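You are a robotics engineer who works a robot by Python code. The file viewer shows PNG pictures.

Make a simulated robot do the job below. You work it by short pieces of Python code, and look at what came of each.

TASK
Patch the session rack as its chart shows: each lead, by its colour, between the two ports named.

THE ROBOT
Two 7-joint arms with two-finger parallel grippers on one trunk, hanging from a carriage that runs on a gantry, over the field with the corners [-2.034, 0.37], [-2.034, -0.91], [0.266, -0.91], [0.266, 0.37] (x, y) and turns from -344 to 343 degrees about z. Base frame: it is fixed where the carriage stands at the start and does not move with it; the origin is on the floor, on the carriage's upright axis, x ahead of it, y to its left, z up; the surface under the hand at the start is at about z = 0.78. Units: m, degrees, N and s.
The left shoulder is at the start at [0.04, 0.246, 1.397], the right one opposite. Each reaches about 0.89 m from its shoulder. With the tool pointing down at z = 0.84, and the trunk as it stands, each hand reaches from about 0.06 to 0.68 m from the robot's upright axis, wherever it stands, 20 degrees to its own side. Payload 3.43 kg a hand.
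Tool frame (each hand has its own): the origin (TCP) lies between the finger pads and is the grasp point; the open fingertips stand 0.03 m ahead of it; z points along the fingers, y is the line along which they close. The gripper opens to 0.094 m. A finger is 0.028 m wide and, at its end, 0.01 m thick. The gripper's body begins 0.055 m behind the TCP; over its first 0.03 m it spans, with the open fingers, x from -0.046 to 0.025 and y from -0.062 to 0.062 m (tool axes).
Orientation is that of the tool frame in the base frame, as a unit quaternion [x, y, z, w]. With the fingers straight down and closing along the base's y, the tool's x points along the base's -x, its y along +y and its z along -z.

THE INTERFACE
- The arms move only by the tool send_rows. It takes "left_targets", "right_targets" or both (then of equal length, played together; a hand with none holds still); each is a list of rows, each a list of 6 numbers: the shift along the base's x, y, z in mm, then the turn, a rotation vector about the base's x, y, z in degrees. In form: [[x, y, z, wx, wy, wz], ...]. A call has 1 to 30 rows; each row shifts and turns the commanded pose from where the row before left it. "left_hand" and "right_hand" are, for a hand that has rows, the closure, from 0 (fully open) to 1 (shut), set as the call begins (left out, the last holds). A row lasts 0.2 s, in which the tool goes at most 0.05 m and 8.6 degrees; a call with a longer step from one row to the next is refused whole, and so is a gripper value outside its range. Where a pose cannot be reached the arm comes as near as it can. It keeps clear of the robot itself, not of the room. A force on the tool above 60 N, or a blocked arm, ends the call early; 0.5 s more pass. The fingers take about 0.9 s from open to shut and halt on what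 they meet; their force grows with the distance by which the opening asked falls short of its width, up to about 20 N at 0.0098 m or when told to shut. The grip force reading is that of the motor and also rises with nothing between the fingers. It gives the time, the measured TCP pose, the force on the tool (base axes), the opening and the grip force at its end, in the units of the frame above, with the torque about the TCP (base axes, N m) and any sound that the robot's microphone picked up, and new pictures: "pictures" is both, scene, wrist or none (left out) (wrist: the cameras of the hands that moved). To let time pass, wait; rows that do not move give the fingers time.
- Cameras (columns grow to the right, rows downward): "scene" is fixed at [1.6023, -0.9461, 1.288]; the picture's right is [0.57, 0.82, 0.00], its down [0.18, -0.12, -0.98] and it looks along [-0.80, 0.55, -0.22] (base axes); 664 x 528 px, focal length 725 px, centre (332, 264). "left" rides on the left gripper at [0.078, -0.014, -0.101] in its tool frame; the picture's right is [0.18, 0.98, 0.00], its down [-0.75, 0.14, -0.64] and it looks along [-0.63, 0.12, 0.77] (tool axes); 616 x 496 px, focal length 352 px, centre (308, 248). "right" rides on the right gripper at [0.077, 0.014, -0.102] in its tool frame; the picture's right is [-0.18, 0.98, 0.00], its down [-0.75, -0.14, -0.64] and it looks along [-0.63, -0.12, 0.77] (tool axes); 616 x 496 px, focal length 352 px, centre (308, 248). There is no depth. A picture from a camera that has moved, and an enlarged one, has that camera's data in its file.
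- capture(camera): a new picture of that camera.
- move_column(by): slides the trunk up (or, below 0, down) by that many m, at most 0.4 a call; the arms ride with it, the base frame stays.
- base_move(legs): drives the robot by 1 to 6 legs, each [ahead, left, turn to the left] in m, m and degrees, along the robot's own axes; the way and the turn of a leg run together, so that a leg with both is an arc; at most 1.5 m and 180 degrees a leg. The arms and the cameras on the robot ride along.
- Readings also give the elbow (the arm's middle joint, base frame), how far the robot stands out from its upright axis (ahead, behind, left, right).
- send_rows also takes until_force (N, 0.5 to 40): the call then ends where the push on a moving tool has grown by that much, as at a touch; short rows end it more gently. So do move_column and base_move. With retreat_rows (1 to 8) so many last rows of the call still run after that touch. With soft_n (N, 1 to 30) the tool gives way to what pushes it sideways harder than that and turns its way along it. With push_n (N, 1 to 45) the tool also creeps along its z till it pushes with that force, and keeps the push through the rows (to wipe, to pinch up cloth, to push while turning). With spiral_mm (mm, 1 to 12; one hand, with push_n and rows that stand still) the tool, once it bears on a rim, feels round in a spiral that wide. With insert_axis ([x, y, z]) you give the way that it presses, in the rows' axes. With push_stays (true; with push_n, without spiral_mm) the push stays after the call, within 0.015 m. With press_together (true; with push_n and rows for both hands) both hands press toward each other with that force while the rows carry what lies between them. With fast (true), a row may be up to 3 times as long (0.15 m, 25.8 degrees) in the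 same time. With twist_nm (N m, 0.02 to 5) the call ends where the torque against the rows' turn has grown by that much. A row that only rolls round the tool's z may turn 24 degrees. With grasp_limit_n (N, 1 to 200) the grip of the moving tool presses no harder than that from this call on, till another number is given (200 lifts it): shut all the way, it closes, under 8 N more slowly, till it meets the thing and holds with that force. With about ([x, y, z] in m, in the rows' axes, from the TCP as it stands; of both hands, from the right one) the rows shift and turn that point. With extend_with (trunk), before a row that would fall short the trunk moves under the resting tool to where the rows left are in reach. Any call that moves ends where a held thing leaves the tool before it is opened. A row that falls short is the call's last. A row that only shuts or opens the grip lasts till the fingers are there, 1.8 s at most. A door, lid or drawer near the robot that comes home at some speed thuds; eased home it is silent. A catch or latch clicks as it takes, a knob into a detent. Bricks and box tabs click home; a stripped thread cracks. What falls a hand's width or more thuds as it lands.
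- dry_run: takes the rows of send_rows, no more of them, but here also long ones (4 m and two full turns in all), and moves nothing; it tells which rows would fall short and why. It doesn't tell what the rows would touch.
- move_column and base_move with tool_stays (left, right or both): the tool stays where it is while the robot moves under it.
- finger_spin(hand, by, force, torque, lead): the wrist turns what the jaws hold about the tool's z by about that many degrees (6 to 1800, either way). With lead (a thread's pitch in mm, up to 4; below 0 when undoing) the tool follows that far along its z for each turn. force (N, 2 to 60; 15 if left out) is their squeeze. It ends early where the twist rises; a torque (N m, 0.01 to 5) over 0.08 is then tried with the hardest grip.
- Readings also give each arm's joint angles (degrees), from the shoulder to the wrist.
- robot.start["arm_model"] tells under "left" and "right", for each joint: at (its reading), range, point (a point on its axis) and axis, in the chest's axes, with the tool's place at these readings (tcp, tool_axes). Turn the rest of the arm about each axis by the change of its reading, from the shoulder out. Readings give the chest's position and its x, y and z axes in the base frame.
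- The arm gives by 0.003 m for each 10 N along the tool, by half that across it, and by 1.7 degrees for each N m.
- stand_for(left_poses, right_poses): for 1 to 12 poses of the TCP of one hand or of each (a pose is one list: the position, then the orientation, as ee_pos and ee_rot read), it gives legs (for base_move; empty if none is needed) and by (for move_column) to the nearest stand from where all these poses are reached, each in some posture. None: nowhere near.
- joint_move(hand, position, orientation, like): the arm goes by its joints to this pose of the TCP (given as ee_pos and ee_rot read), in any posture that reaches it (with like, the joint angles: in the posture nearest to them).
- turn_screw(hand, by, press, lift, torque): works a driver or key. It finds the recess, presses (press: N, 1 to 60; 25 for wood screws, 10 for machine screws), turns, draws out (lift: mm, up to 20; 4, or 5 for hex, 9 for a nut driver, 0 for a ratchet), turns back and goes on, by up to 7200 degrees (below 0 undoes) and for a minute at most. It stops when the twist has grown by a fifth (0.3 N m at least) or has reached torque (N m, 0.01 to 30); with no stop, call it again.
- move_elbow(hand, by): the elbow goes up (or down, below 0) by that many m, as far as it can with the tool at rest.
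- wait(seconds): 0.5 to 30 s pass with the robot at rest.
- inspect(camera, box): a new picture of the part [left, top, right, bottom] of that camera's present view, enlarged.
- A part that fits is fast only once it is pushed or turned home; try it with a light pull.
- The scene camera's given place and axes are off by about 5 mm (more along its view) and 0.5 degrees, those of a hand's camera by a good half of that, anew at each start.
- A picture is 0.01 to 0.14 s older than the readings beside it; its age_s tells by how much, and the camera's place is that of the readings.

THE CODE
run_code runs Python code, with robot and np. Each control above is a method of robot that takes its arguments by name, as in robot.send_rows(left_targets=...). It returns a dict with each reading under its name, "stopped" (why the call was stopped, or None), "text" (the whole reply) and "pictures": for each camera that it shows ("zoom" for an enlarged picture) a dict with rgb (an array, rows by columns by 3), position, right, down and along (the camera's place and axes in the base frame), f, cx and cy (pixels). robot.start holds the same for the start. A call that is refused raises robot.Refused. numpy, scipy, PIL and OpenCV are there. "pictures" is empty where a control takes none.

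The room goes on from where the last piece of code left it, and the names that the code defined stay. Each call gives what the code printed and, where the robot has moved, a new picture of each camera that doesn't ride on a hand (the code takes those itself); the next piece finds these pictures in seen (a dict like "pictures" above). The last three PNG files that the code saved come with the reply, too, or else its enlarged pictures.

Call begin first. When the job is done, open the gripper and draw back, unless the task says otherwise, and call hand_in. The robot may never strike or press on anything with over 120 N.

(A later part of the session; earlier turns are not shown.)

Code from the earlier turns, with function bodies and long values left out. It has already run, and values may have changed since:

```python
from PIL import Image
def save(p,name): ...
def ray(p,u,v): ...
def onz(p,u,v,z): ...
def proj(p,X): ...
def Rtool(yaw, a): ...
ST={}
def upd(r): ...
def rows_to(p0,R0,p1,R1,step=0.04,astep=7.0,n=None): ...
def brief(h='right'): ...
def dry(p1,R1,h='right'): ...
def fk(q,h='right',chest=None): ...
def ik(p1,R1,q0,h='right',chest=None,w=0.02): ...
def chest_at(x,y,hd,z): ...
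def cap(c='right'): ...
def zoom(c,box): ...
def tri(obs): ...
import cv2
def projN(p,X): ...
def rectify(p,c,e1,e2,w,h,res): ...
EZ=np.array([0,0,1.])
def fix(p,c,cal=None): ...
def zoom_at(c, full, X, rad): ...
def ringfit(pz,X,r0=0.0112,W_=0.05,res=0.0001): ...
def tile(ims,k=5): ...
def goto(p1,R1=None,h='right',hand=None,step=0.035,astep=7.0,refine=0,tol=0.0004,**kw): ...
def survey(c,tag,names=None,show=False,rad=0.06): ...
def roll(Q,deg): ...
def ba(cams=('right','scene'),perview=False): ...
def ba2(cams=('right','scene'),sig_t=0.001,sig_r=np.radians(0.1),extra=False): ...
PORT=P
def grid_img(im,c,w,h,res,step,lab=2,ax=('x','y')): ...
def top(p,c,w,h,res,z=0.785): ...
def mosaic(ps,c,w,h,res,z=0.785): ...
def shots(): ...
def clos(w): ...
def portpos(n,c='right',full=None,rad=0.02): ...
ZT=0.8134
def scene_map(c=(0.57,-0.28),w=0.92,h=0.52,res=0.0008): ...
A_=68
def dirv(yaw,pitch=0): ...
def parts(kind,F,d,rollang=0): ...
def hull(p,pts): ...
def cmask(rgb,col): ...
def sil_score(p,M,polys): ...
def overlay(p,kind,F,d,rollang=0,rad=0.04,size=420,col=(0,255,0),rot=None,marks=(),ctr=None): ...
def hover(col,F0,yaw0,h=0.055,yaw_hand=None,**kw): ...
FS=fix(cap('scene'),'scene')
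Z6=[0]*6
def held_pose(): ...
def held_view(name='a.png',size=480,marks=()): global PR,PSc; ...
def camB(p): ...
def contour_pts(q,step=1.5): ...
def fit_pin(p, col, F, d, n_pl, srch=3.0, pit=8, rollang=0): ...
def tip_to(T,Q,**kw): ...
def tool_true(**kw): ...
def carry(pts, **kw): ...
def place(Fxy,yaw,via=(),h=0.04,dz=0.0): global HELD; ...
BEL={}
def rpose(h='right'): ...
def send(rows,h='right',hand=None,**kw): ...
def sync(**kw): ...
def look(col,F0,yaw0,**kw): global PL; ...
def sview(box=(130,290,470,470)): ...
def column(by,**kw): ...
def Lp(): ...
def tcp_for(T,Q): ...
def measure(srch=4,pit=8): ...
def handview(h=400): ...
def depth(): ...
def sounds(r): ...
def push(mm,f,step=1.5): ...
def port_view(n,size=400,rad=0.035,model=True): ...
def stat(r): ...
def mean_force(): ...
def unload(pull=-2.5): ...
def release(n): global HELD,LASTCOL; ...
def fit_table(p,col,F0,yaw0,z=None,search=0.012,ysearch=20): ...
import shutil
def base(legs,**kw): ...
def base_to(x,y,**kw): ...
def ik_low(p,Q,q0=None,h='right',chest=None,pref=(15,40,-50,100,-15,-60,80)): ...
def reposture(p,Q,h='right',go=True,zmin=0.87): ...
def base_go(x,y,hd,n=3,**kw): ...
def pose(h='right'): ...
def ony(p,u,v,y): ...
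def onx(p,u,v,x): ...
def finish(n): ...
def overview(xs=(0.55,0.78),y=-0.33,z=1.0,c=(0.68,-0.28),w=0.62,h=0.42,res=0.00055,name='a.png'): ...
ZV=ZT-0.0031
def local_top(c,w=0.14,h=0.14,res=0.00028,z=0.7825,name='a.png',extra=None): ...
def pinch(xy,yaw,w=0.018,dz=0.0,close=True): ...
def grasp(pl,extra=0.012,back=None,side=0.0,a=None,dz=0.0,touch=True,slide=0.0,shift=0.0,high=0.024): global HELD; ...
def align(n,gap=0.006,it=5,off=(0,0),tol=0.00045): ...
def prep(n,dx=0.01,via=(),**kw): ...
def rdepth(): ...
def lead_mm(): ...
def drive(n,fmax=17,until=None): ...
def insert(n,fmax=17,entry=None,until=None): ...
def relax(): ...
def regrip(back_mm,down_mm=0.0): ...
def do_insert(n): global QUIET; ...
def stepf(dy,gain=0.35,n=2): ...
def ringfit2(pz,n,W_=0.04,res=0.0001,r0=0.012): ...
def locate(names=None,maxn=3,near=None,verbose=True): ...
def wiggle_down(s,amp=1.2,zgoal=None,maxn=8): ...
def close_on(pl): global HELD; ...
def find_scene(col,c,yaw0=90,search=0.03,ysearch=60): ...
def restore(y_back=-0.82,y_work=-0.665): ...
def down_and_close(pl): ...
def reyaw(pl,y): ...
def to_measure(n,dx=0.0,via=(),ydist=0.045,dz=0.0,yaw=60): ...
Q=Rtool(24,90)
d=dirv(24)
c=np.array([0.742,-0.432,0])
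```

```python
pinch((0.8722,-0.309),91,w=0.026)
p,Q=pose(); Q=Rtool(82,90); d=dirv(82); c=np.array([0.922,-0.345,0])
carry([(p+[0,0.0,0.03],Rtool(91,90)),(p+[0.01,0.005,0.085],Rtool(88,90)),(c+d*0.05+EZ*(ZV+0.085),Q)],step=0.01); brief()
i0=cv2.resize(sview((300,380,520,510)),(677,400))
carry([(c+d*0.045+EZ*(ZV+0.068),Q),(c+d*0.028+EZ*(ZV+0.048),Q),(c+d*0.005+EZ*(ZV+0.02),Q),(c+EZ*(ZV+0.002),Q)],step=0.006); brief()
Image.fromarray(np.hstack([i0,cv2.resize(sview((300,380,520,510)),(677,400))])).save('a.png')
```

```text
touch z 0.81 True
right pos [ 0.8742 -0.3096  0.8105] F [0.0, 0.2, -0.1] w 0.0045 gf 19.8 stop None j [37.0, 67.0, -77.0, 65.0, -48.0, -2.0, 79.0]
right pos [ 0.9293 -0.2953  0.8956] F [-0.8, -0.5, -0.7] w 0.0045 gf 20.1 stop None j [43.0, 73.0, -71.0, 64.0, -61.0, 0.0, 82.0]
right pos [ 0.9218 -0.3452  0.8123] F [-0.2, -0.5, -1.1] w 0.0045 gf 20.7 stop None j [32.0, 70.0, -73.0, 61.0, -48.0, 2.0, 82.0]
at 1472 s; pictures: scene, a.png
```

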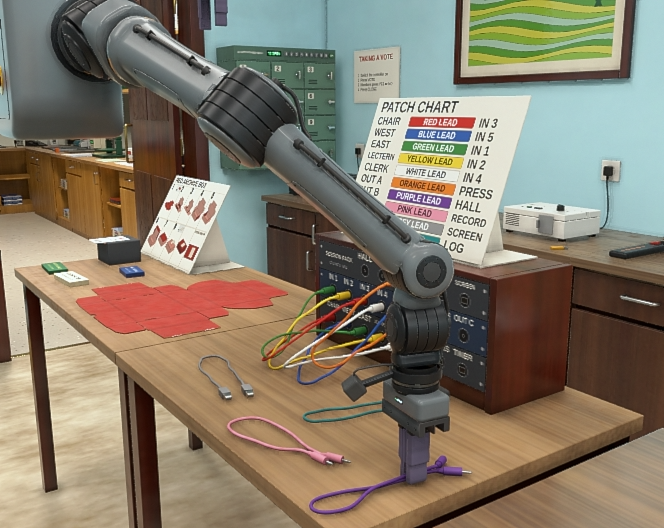

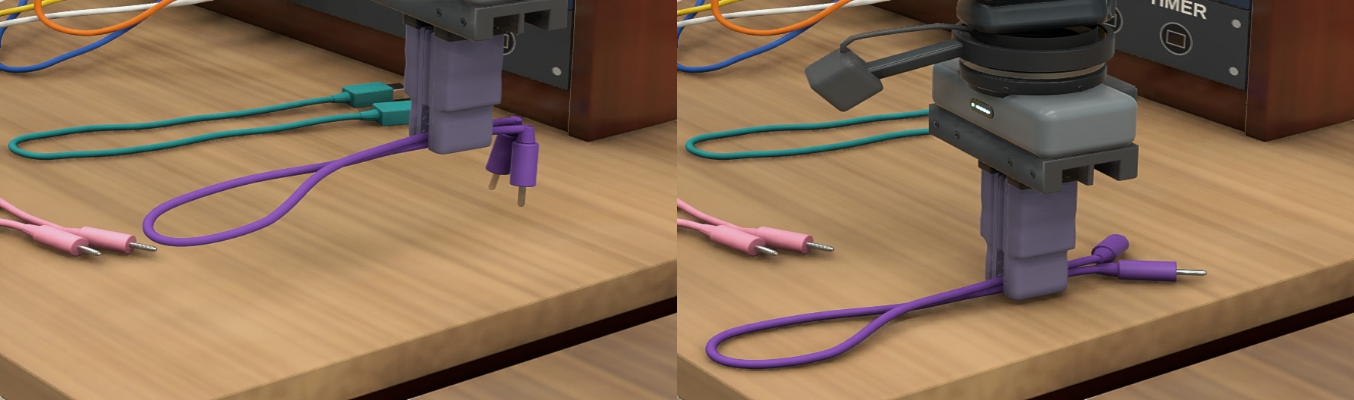

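```python
send([[0,0,-1,0,0,0]]); send([Z6]*3,hand=clos(0.03)); send([[0,0,10,0,0,0]]*2+[[0,0,25,0,0,0]]*3)
carry([((0.80,-0.24,0.91),Rtool(78,A_))])
hover('teal',(0.747,-0.143),76,h=0.05,search=0.009,ysearch=10); shutil.copy('a.png','b.png')
scene_map().save('m.png')
```

```text
locate ['TIMER'] [-0.54  0.78  0.63] res [(90, 0.01, 0.01)]
plug teal [ 0.7459 -0.1477  0.7863] 69.9 q 0.86
right pos [ 0.7364 -0.173   0.8638] F [-0.3, 0.1, 0.8] w 0.0603 gf 0.1 stop None j [36.0, 64.0, -69.0, 88.0, -36.0, -27.0, 104.0]
at 1479 s; pictures: scene, a.png, b.png, m.png
```

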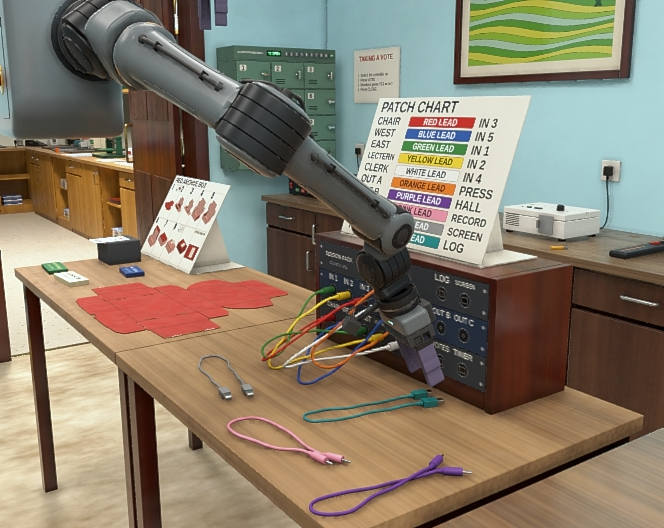

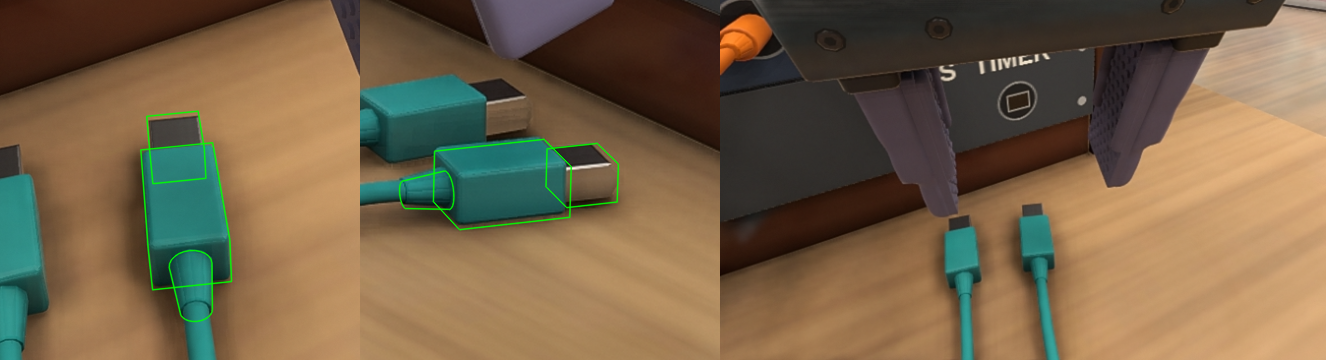

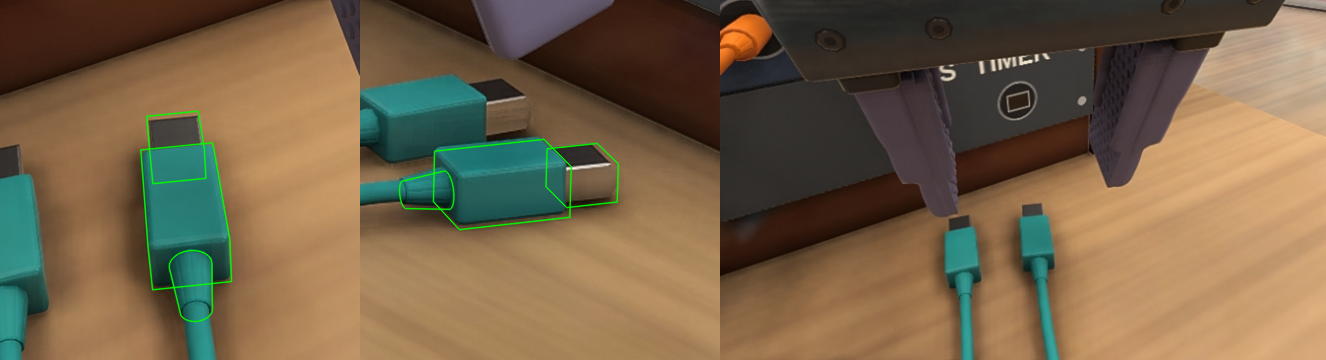

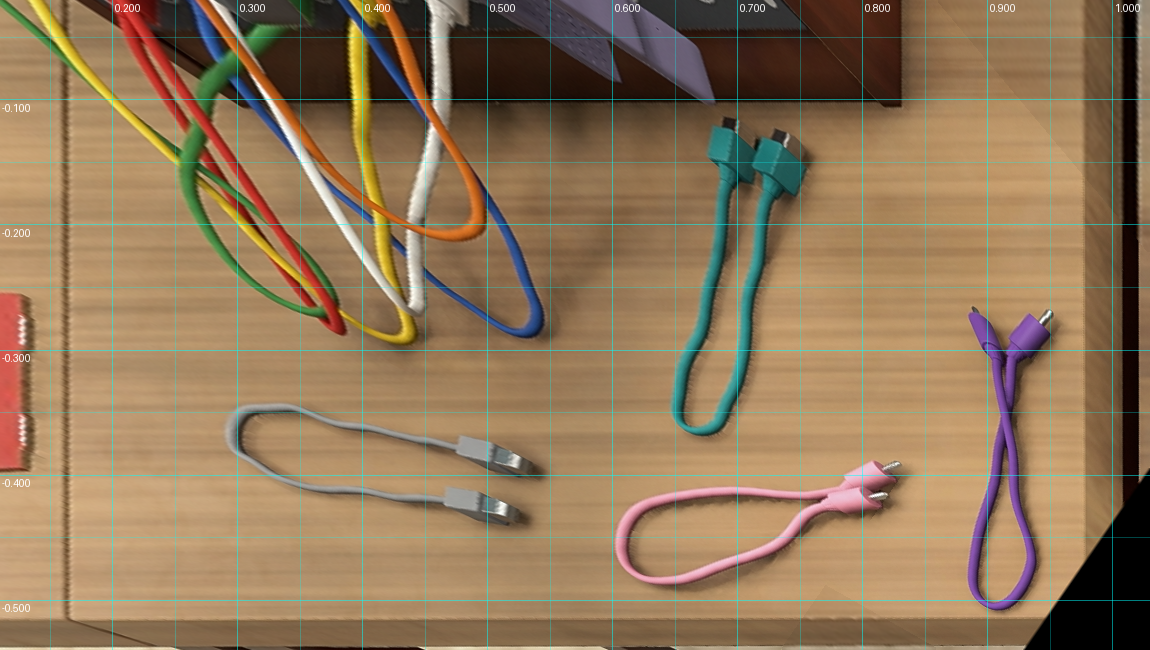

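```python
if grasp(PL,extra=0.010):
    send([[0,0,10,0,0,0]]*2)
    carry([((0.80,-0.185,ZT+0.02),Rtool(65,A_)),((0.88,-0.18,ZT+0.02),Rtool(55,A_))],step=0.012); brief()
    scene_map().save('m.png')
```

```text
touch z 0.8134 True
right pos [ 0.7366 -0.1731  0.8134] F [-0.9, -0.2, 2.3] w 0.0149 gf 19.7 stop None j [34.0, 58.0, -71.0, 79.0, -31.0, -27.0, 106.0]
right pos [ 0.8808 -0.1807  0.8333] F [-0.6, 1.1, 0.4] w 0.0148 gf 20.2 stop None j [35.0, 62.0, -68.0, 64.0, -34.0, -17.0, 110.0]
at 1490 s; pictures: scene, m.png
```

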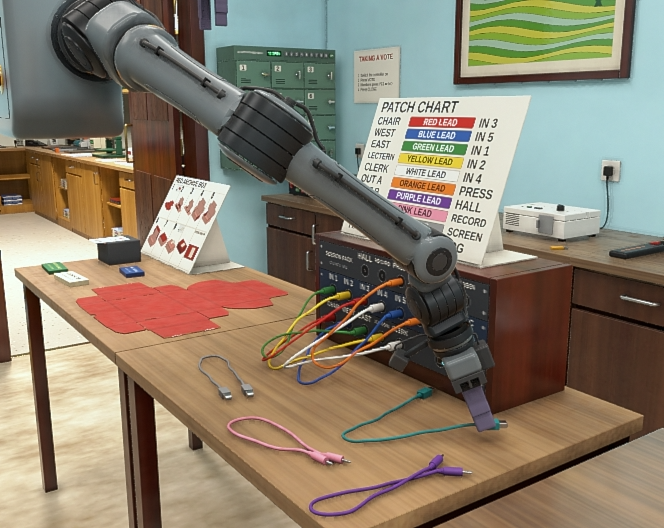

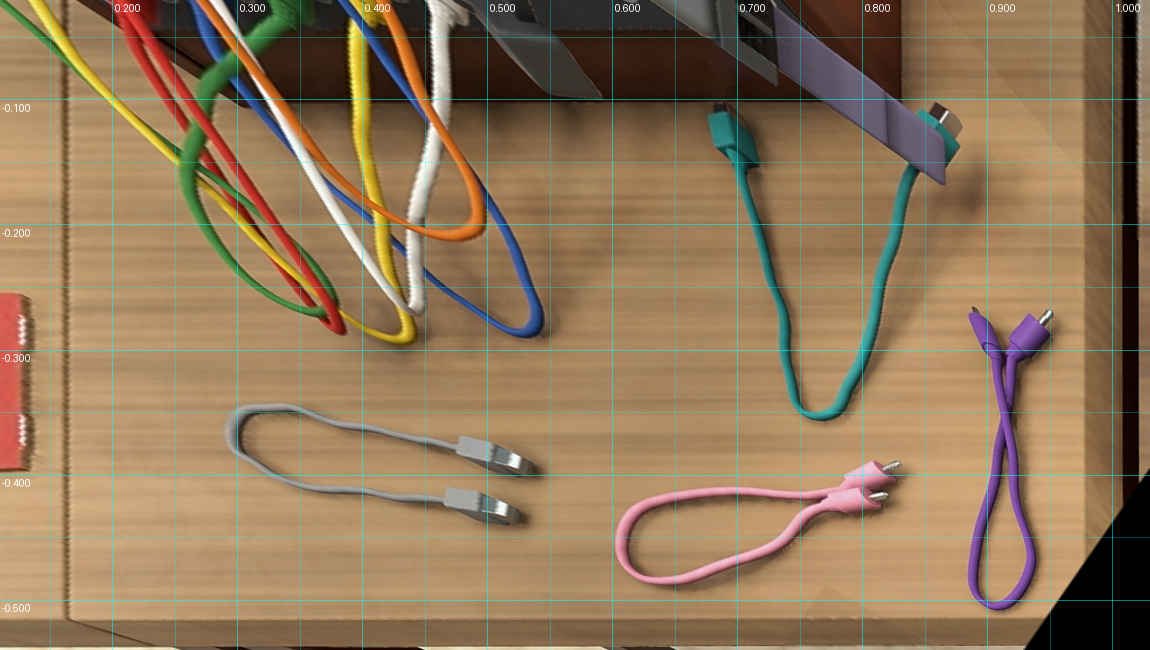

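```python
place((0.865,-0.14),72,h=0.02)
carry([((0.80,-0.24,0.90),Rtool(90,80)),((0.745,-0.225,0.88),Rtool(100,86))]); send([Z6],hand=clos(0.06))
local_top((0.73,-0.19),w=0.12,h=0.16,z=0.7828,extra=handview())
```

```text
right pos [ 0.8587 -0.167   0.8127] F [0.1, -0.1, 0.5] w 0.0149 gf 20.2 stop stopped in row 6 (right hand): the force on the tool changed by as much as was asked; the commanded pose now lies on the row's line, as far along as the tool got j [37.0, 58.0, -70.0, 60.0, -31.0, -10.0, 94.0]
at 1499 s; pictures: scene, a.png
```

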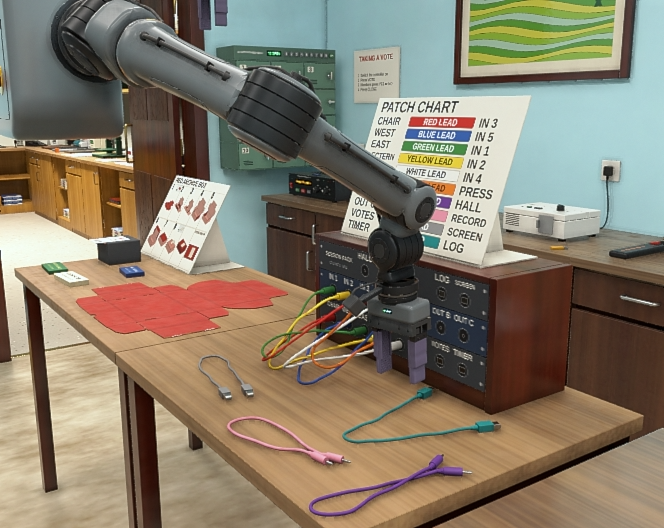

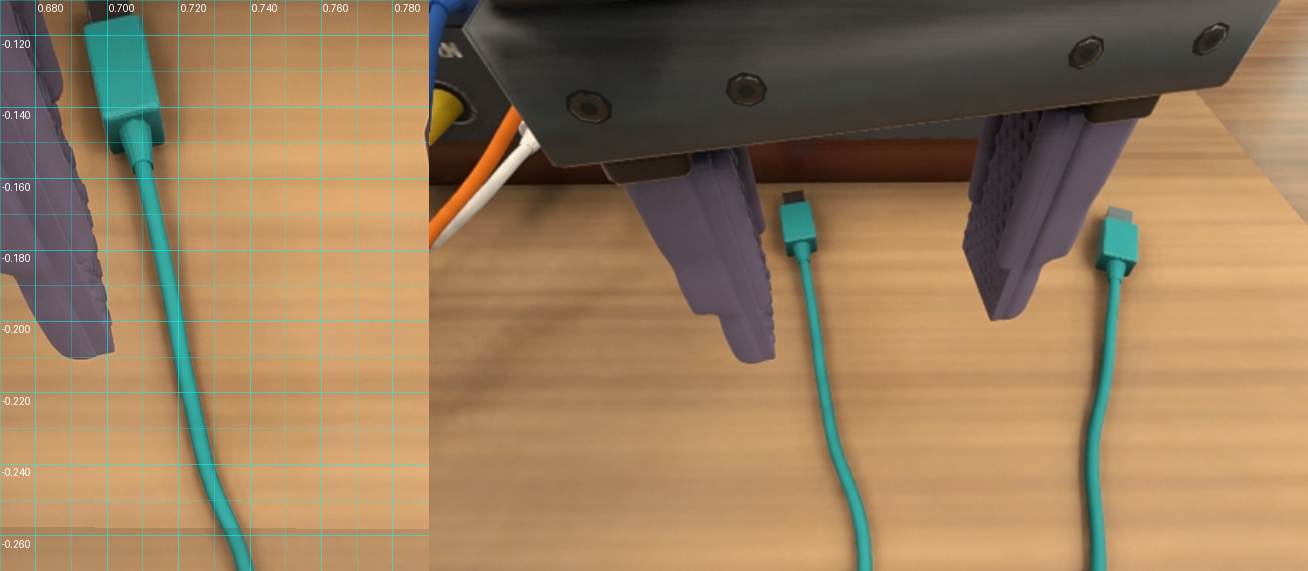

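```python
pinch((0.7215,-0.215),102,w=0.018)
p,Q=pose()
carry([(p+[0.012,-0.015,0.001],Rtool(98,90)),(np.array([0.755,-0.245,ZV+0.001]),Rtool(84,90))],step=0.005)
send([Z6]*3,hand=clos(0.02)); send([[0,0,10,0,0,0]]*2+[[0,0,20,0,0,0]]*2)
F,yw=find_scene('teal',(0.75,-0.15),yaw0=100,search=0.025,ysearch=30)
hover('teal',F[:2],yw,h=0.05)
```

```text
touch z 0.8094 True
right pos [ 0.7239 -0.2149  0.8099] F [0.2, 0.1, 0.3] w 0.0042 gf 20.3 stop None j [43.0, 53.0, -75.0, 70.0, -58.0, -16.0, 82.0]
scene fit teal [ 0.748 -0.153  0.786] 94 0.8
locate ['TIMER', 'CLERK'] [-0.34 -0.81 -1.01] res [(90, 0.03, -0.36), (66, 0.11, 0.47)]
plug teal [ 0.7509 -0.1534  0.7863] 90.9 q 0.84
right pos [ 0.7477 -0.1847  0.8639] F [-0.5, -0.6, 0.0] w 0.0601 gf 0.1 stop None j [34.0, 67.0, -67.0, 86.0, -35.0, -17.0, 85.0]
at 1513 s; pictures: scene, a.png
```

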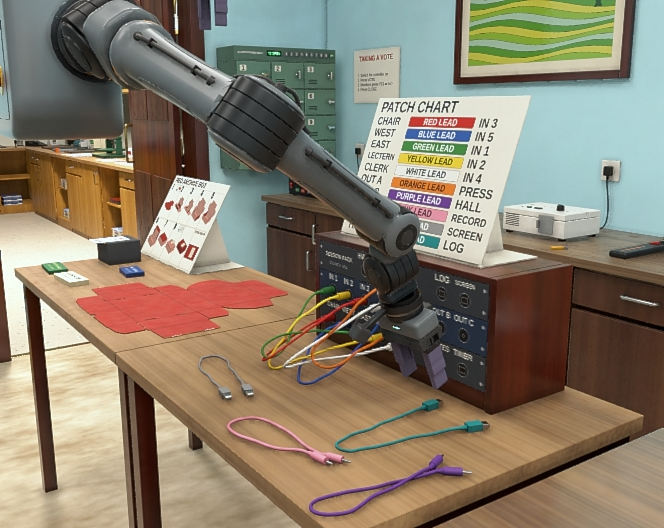

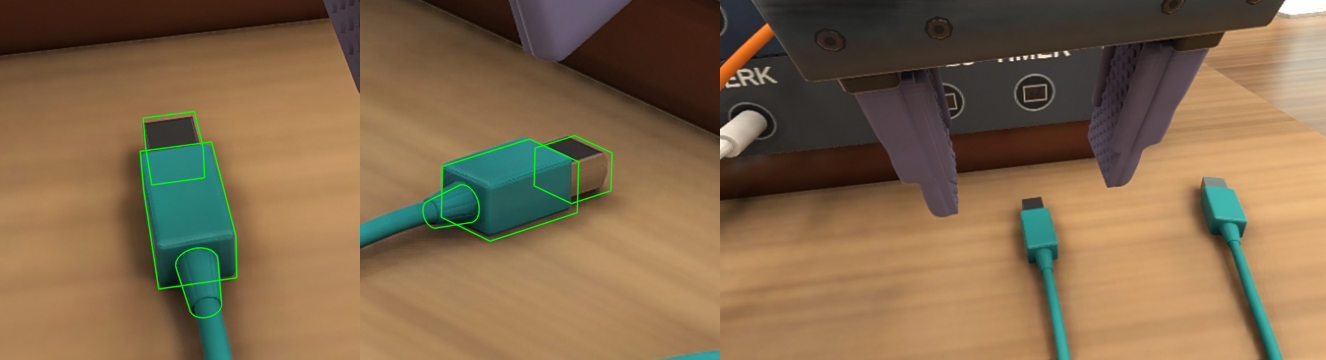

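```python
if grasp(PL,extra=0.010):
    send([[0,0,10,0,0,0]]*3)
    prep('TIMER',dx=0.01); shutil.copy('a.png','b.png')
    full=fix(cap(),'right')
    ims=[np.asarray(zoom_at('scene',FS,PORT['VOTES'],0.02)['rgb']),np.asarray(zoom_at('right',full,PORT['VOTES'],0.02)['rgb'])[::-1,::-1]]
    Image.fromarray(np.hstack([cv2.resize(i,(int(i.shape[1]*450/i.shape[0]),450)) for i in ims])).save('a.png')
```

```text
touch z 0.8136 True
right pos [ 0.7513 -0.1804  0.8134] F [-0.1, 0.4, -0.6] w 0.0152 gf 20.3 stop None j [32.0, 61.0, -69.0, 77.0, -29.0, -15.0, 84.0]
right pos [ 0.75   -0.1827  0.8666] F [0.2, 0.7, -0.3] w 0.0152 gf 20.2 stop None j [31.0, 63.0, -61.0, 88.0, -42.0, -35.0, 119.0]
locate ['TIMER', 'VOTES'] [ 1.61 -1.56 -0.13] res [(57, 0.05, -0.77), (90, 0.01, 0.07)]
in hand: shift [-2.04  1.19 -0.02] score 0.88 tilt 68.0 face ahead of finger/box mm 0.7 3.0
locate ['VOTES'] [-0.35  0.77  0.47] res [(90, 0.01, 0.03)]
 tip err mm [ 2.97 -0.31  0.64] rot [-0.35 -0.07 -0.23] 1
 tip err mm [ 1.43 -0.03 -0.08] rot [-0.28 -0.08 -0.2 ] 1
 tip err mm [ 0.   -0.32 -0.06] rot [-0.4  -0.04 -0.19] 1
right pos [ 0.7596 -0.1468  0.8652] F [-0.1, -0.7, -0.3] w 0.0152 gf 19.6 stop None j [37.0, 62.0, -66.0, 78.0, -38.0, -16.0, 86.0]
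at 1525 s; pictures: scene, b.png, a.png
```

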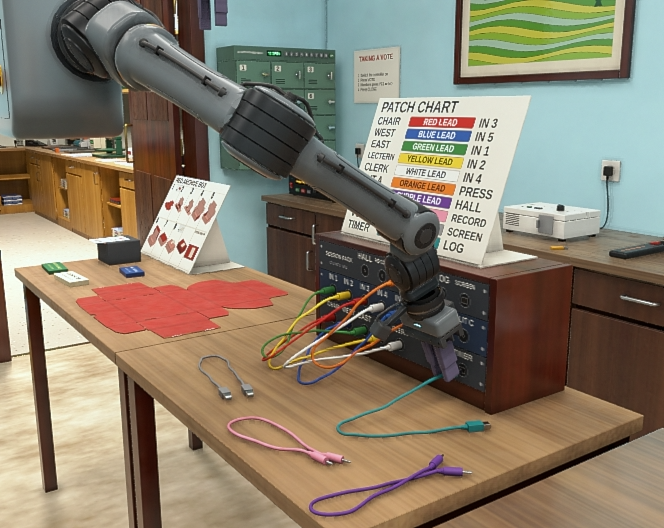

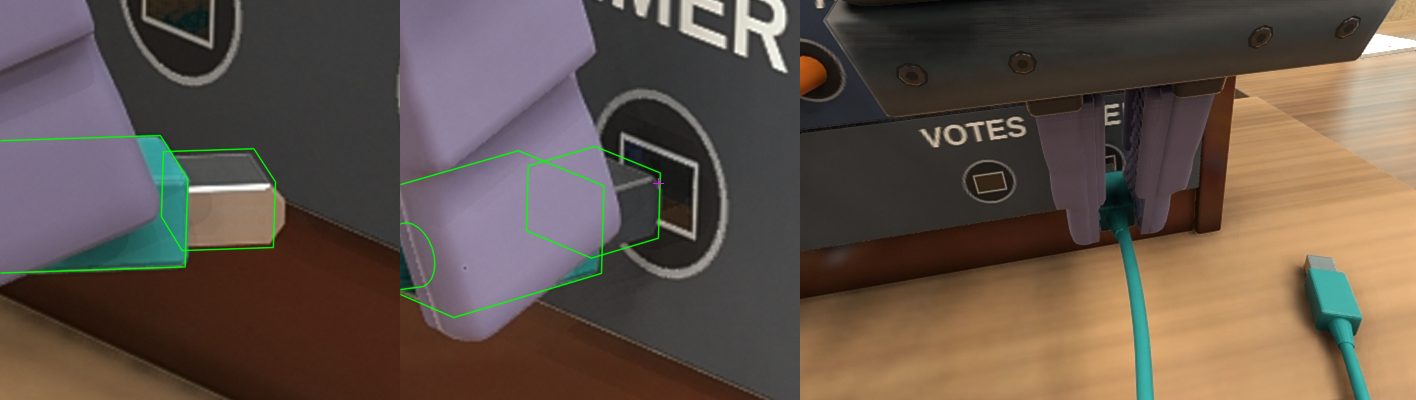

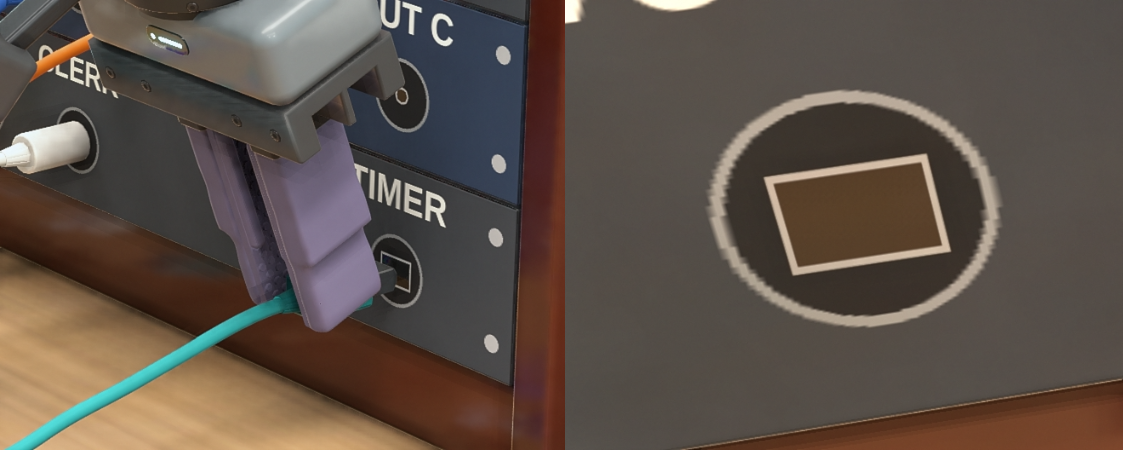

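```python
print(do_insert('TIMER'))
```

```text
push 9.3 depth 3.5 F [0.5, -3.4, 0.2] M [-0.07, 0.03, 0.0] stop False []
(4:0,-4,1) (5:0,-4,0) (5:0,-7,1) (8:-0,-9,3) (8:-0,-11,2) (8:-1,-12,0) (11:0,-8,-2) heard: snap (12:0,-11,1) (12:-1,-13,0) snapped True depth 11.2 of 12.0
(12:0,-8,-2) (12:1,-5,-1) (12:1,-1,-5) (12:0,-2,-3) (12:-0,-0,-1) (12:-0,2,1) (12:-1,3,0) (12:-0,3,-0) right pos [ 0.7625 -0.152   0.9042] F [-0.4, 0.3, -0.6] w 0.0258 gf 0.2 stop None j [37.0, 67.0, -63.0, 85.0, -42.0, -17.0, 89.0]
True
at 1550 s; pictures: scene, a.png
```

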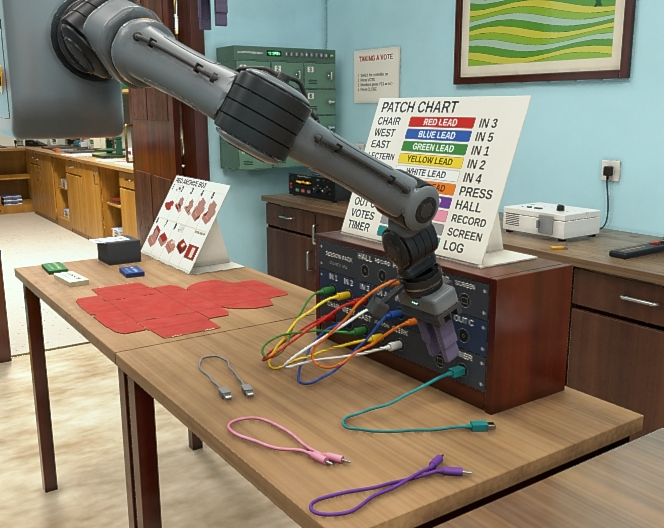

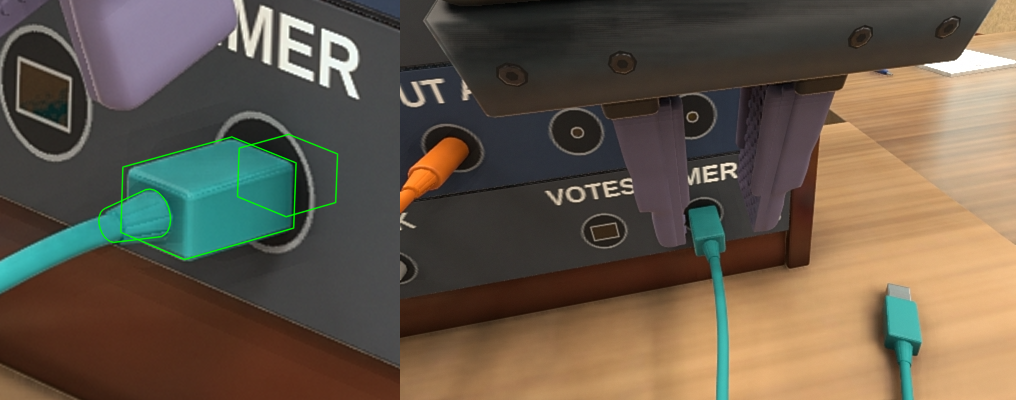

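```python
carry([((0.76,-0.25,0.95),Rtool(100,75)),((0.68,-0.33,0.95),Rtool(120,85))])
base_to(0.262,-0.72); BEL.clear()
carry([((0.60,-0.42,0.93),Rtool(150,90)),((0.50,-0.405,0.885),Rtool(170,90))]); send([Z6],hand=clos(0.08)); brief(); print(ST['right_elbow'])
local_top((0.51,-0.405),w=0.12,h=0.11,z=0.788,extra=np.hstack([cv2.resize(sview((205,378,265,408)),(800,400))]))
```

```text
base [0.2634, -0.7138, 85.7] None
right pos [ 0.5003 -0.4049  0.8852] F [0.3, -1.0, -0.3] w 0.0795 gf 0.0 stop None j [48.0, 47.0, -84.0, 109.0, -73.0, -34.0, 61.0]
[0.7528, -0.5211, 1.2267]
at 1558 s; pictures: scene, a.png
```

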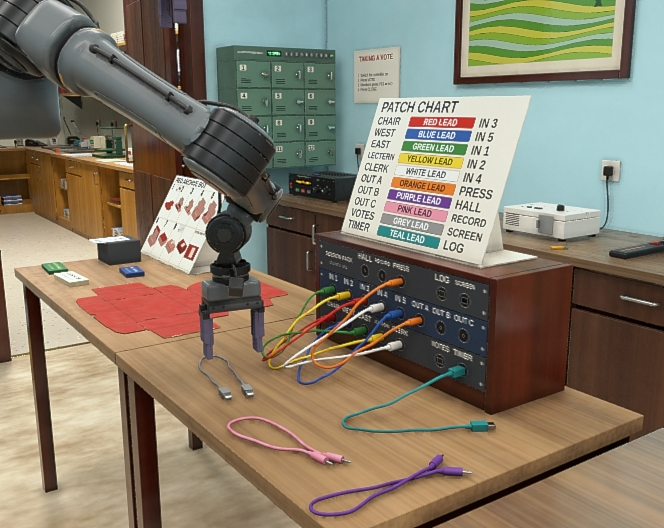

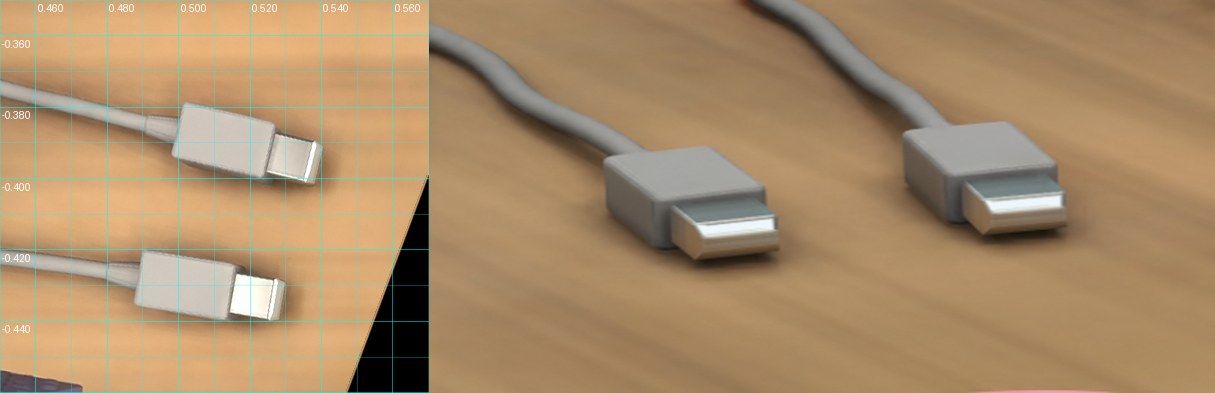

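```python
look('grey',(0.517,-0.432),-9,search=0.006,ysearch=10)
c=PL['F']-dirv(PL['yaw'])*0.014
pinch(c[:2],PL['yaw']+180,w=0.026)
if 0.0135<ST['right_gripper_width']<0.0165:
    carry([((c[0],c[1],ZV+0.04),Rtool(172,90)),((0.60,-0.42,ZV+0.06),Rtool(180,90)),((0.70,-0.39,ZV+0.06),Rtool(195,90))],step=0.015); brief()
scene_map().save('m.png')
```

```text
locate [] [0. 0. 0.] res []
plug grey [ 0.5156 -0.432   0.7863] -9.7 q 0.89
right pos [ 0.4982 -0.4076  0.8849] F [0.3, -1.0, -0.3] w 0.0795 gf 0.0 stop None j [48.0, 47.0, -84.0, 109.0, -73.0, -34.0, 61.0]
touch z 0.8104 True
right pos [ 0.5036 -0.4281  0.8109] F [0.2, -0.5, 1.0] w 0.015 gf 19.9 stop None j [41.0, 46.0, -88.0, 100.0, -59.0, -38.0, 49.0]
right pos [ 0.7    -0.3901  0.8703] F [0.2, 0.3, -0.3] w 0.015 gf 20.1 stop None j [49.0, 68.0, -86.0, 97.0, -57.0, -18.0, 4.0]
at 1570 s; pictures: scene, a.png, m.png
```

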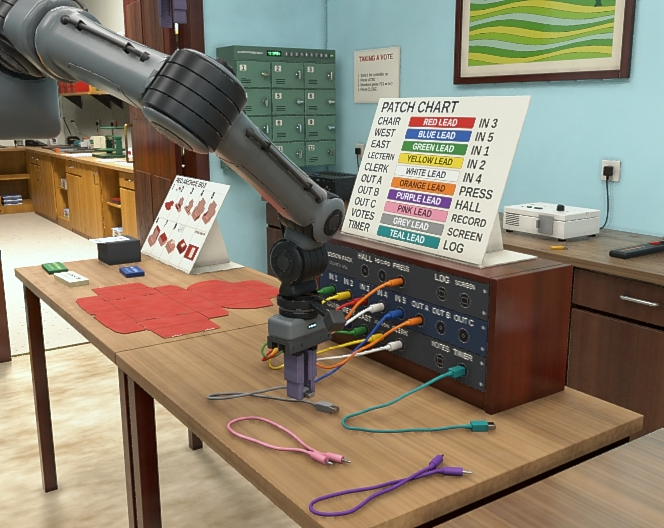

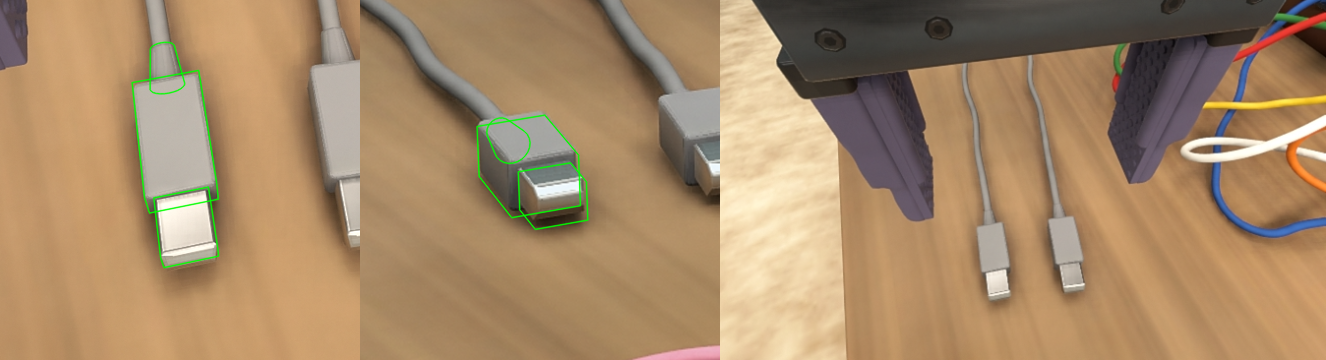

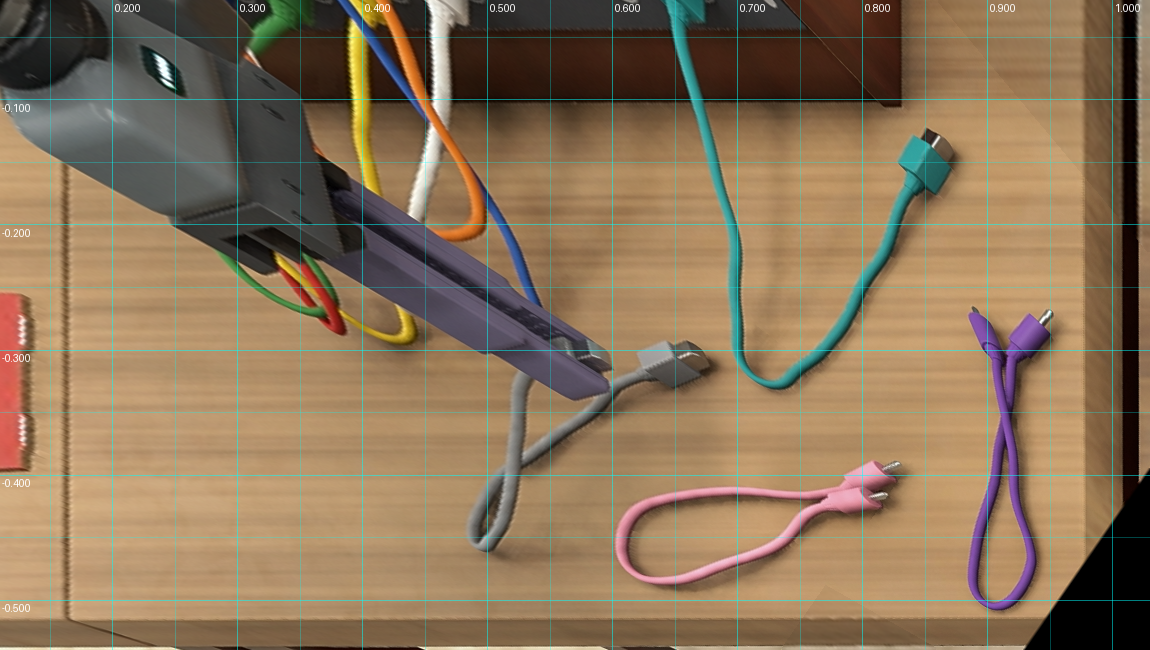

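```python
carry([((0.725,-0.32,ZV+0.065),Rtool(215,90)),((0.765,-0.275,ZV+0.06),Rtool(232,90))],step=0.012); brief()
scene_map().save('m.png')
```

```text
right pos [ 0.7653 -0.2743  0.8702] F [-0.6, 0.3, -0.1] w 0.015 gf 19.8 stop None j [60.0, 54.0, -90.0, 65.0, -61.0, -6.0, -47.0]
at 1573 s; pictures: scene, m.png
```

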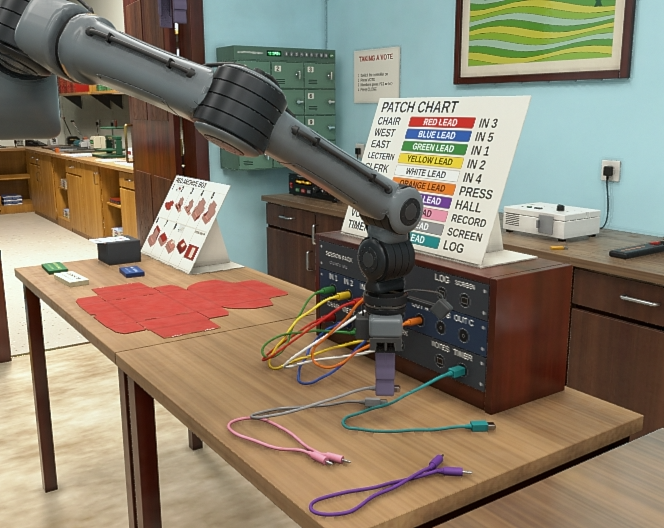

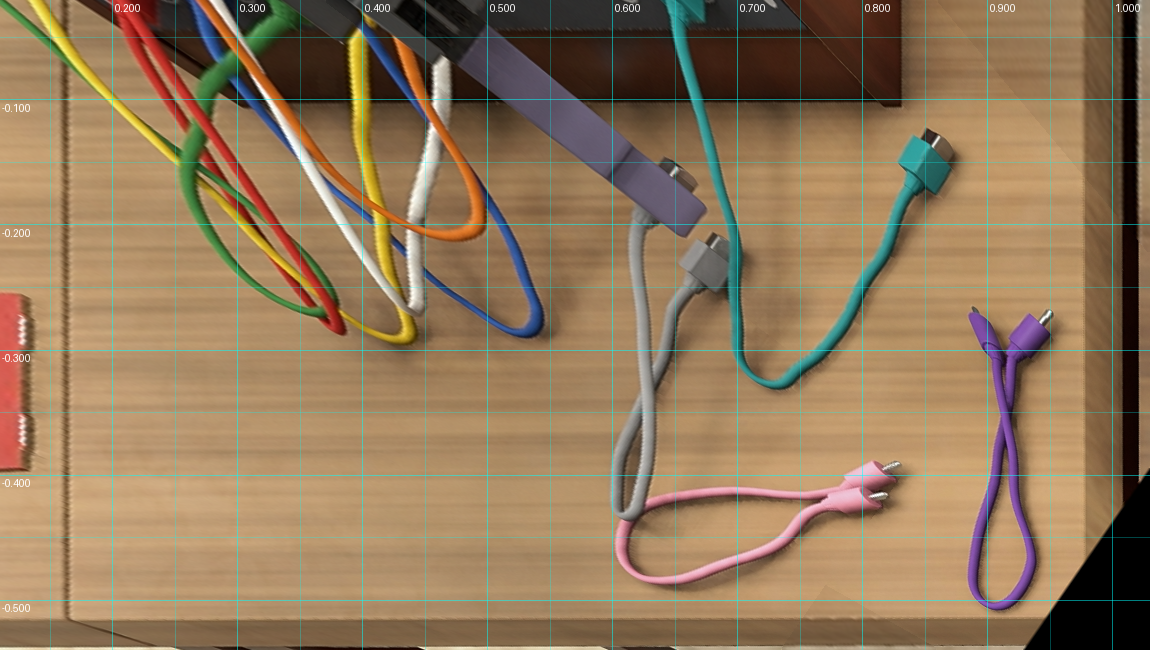

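```python
carry([((0.778,-0.228,ZV+0.055),Rtool(236,90)),((0.778,-0.225,ZV+0.02),Rtool(236,90))],step=0.012)
r=goto(np.array([0.778,-0.225,ZV+0.006]),None,step=0.005,until_force=4)
if not r['stopped']: r=send([[0,0,-1,0,0,0]]*9,until_force=2.0)
brief(); send([[0,0,0.5,0,0,0]]); send([Z6]*3,hand=clos(0.024)); send([[0,0,8,0,0,0]]*2+[[0,-5,20,0,0,0]]*4)
carry([((0.78,-0.32,0.93),Rtool(200,90)),((0.77,-0.33,0.93),Rtool(120,80))])
base_to(0.262,-0.65); BEL.clear()
carry([((0.73,-0.27,0.90),Rtool(80,75))]); send([Z6],hand=clos(0.085))
local_top((0.74,-0.22),w=0.2,h=0.14,z=0.786,extra=handview()); brief()
```

```text
right pos [ 0.7762 -0.2233  0.8094] F [-0.2, -0.4, -0.2] w 0.015 gf 19.6 stop stopped in row 8 (right hand): the force on the tool changed by as much as was asked; the commanded pose now lies on the row's line, as far along as the tool got j [59.0, 30.0, -98.0, 21.0, -56.0, 11.0, -64.0]
base [0.2618, -0.6563, 85.6] None
right pos [ 0.7299 -0.27    0.8984] F [-0.8, -0.1, -0.2] w 0.0844 gf 0.1 stop None j [36.0, 72.0, -68.0, 99.0, -47.0, -25.0, 109.0]
at 1591 s; pictures: scene, a.png
```

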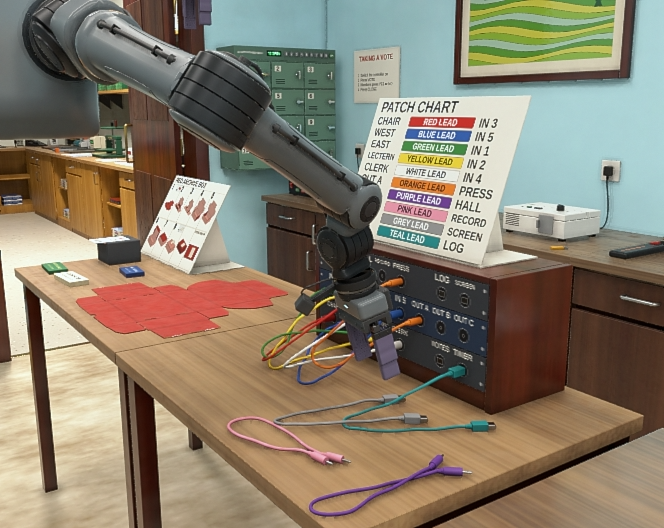

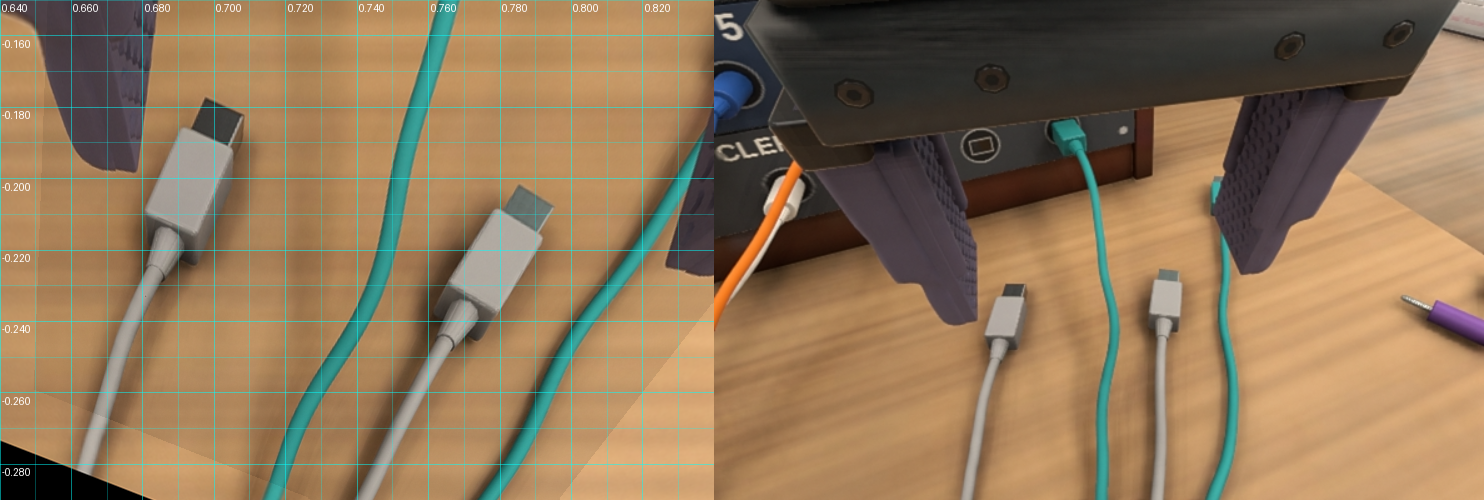

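```python
hover('grey',(0.698,-0.193),66,h=0.06,yaw_hand=75,search=0.006,ysearch=10); shutil.copy('a.png','b.png')
if grasp(reyaw(PL,PL['yaw']+3),extra=0.010):
    send([[0,0,10,0,0,0]]*3)
    prep('VOTES',dx=0.022,ydist=0.06,dz=0.012)
```

```text
locate ['VOTES', 'TIMER', 'CLERK'] [-0.5  -0.3  -0.52] res [(90, 0.01, -0.11), (58, 0.16, 0.56), (52, 0.18, -0.06)]
plug grey [ 0.6979 -0.1951  0.7863] 65.7 q 0.48
right pos [ 0.6892 -0.2236  0.8744] F [0.6, 0.2, -0.1] w 0.0596 gf 0.1 stop None j [35.0, 63.0, -68.0, 95.0, -40.0, -34.0, 111.0]
touch z 0.8129 True
right pos [ 0.6874 -0.22    0.8134] F [-0.2, 0.2, 0.1] w 0.015 gf 19.3 stop None j [33.0, 56.0, -71.0, 85.0, -31.0, -35.0, 110.0]
right pos [ 0.7063 -0.1977  0.8787] F [-0.8, -0.7, 0.1] w 0.015 gf 20.3 stop None j [36.0, 58.0, -64.0, 89.0, -47.0, -39.0, 124.0]
locate ['VOTES'] [ 2.02 -0.56 -1.22] res [(90, 0.01, 0.05)]
in hand: shift [0.71 1.66 1.22] score 0.89 tilt 69.0 face ahead of finger/box mm 3.4 3.9
locate [] [0. 0. 0.] res []
 tip err mm [ 0.62  0.08 -0.12] rot [-0.21 -0.01  0.05] 0
 tip err mm [ 0.59 -0.02 -0.23] rot [-0.23 -0.    0.14] 0
 tip err mm [ 1.02  0.48 -0.75] rot [-0.29 -0.06  0.16] 0
 tip err mm [-0.33  0.   -0.11] rot [-0.29 -0.02  0.11] 1
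right pos [ 0.7041 -0.1493  0.8656] F [-0.7, -0.6, 0.3] w 0.015 gf 19.4 stop None j [43.0, 54.0, -70.0, 76.0, -42.0, -21.0, 90.0]
at 1605 s; pictures: scene, b.png, a.png
```

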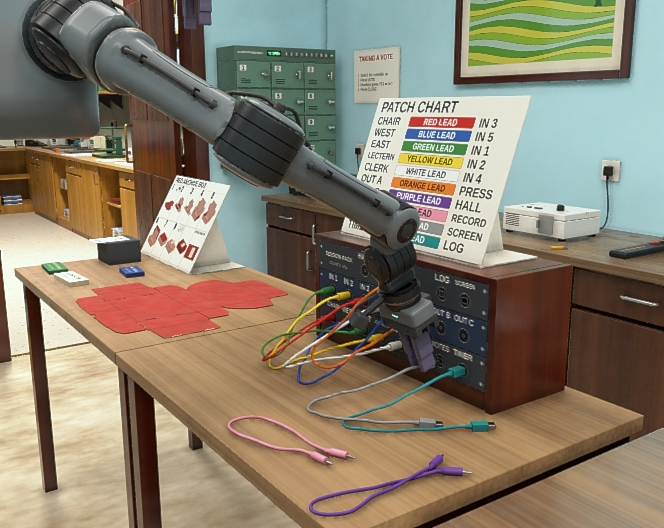

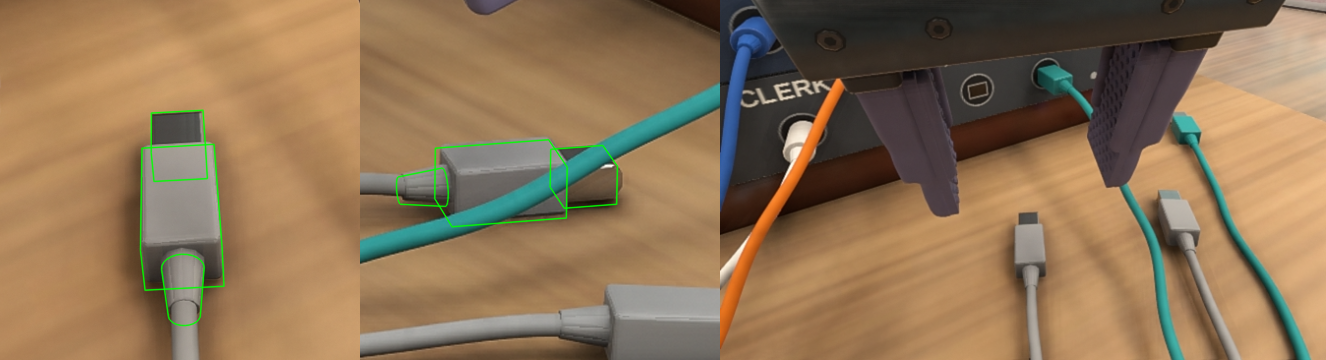

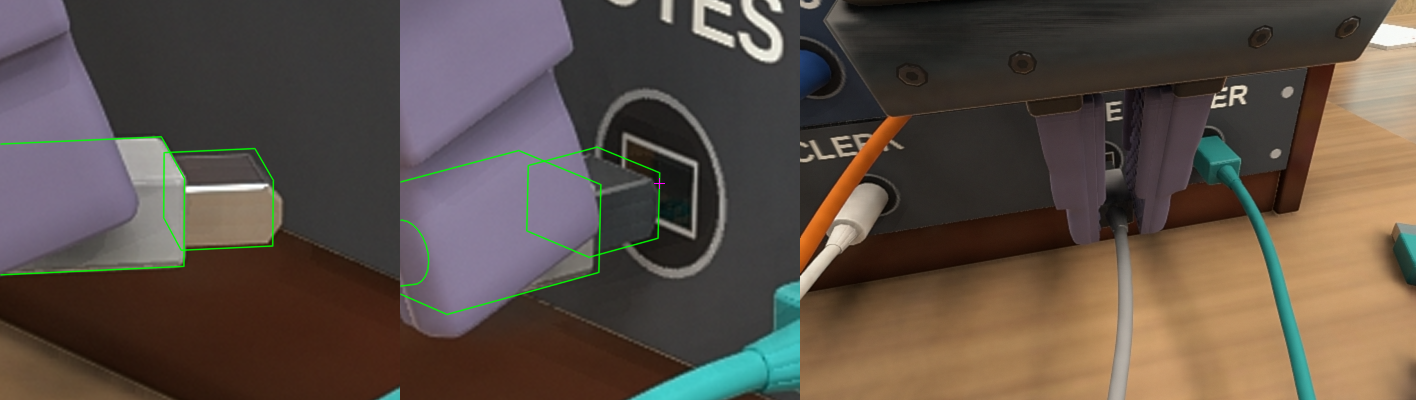

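```python
print(do_insert('VOTES')); scene_map().save('m.png')
```

```text
push 9.7 depth 2.3 F [2.4, -0.9, -0.1] M [0.0, 0.0, -0.08] stop True []
(3:0,-3,1) (3:0,-5,3) (6:1,-4,0) (5:-1,-6,1) (8:0,-8,0) (11:1,-10,1) (12:-0,-9,1) heard: snap (12:0,-11,2) (12:0,-12,1) snapped True depth 12.3 of 12.0
(12:1,-8,-2) (12:1,-4,-2) (12:0,-2,-4) (12:0,-1,-1) (12:0,0,-0) (13:-0,2,-1) (13:-1,1,-0) right pos [ 0.7055 -0.1575  0.9032] F [0.7, 0.2, -0.5] w 0.026 gf 0.0 stop None j [44.0, 59.0, -67.0, 83.0, -46.0, -22.0, 93.0]
True
at 1629 s; pictures: scene, a.png, m.png
```

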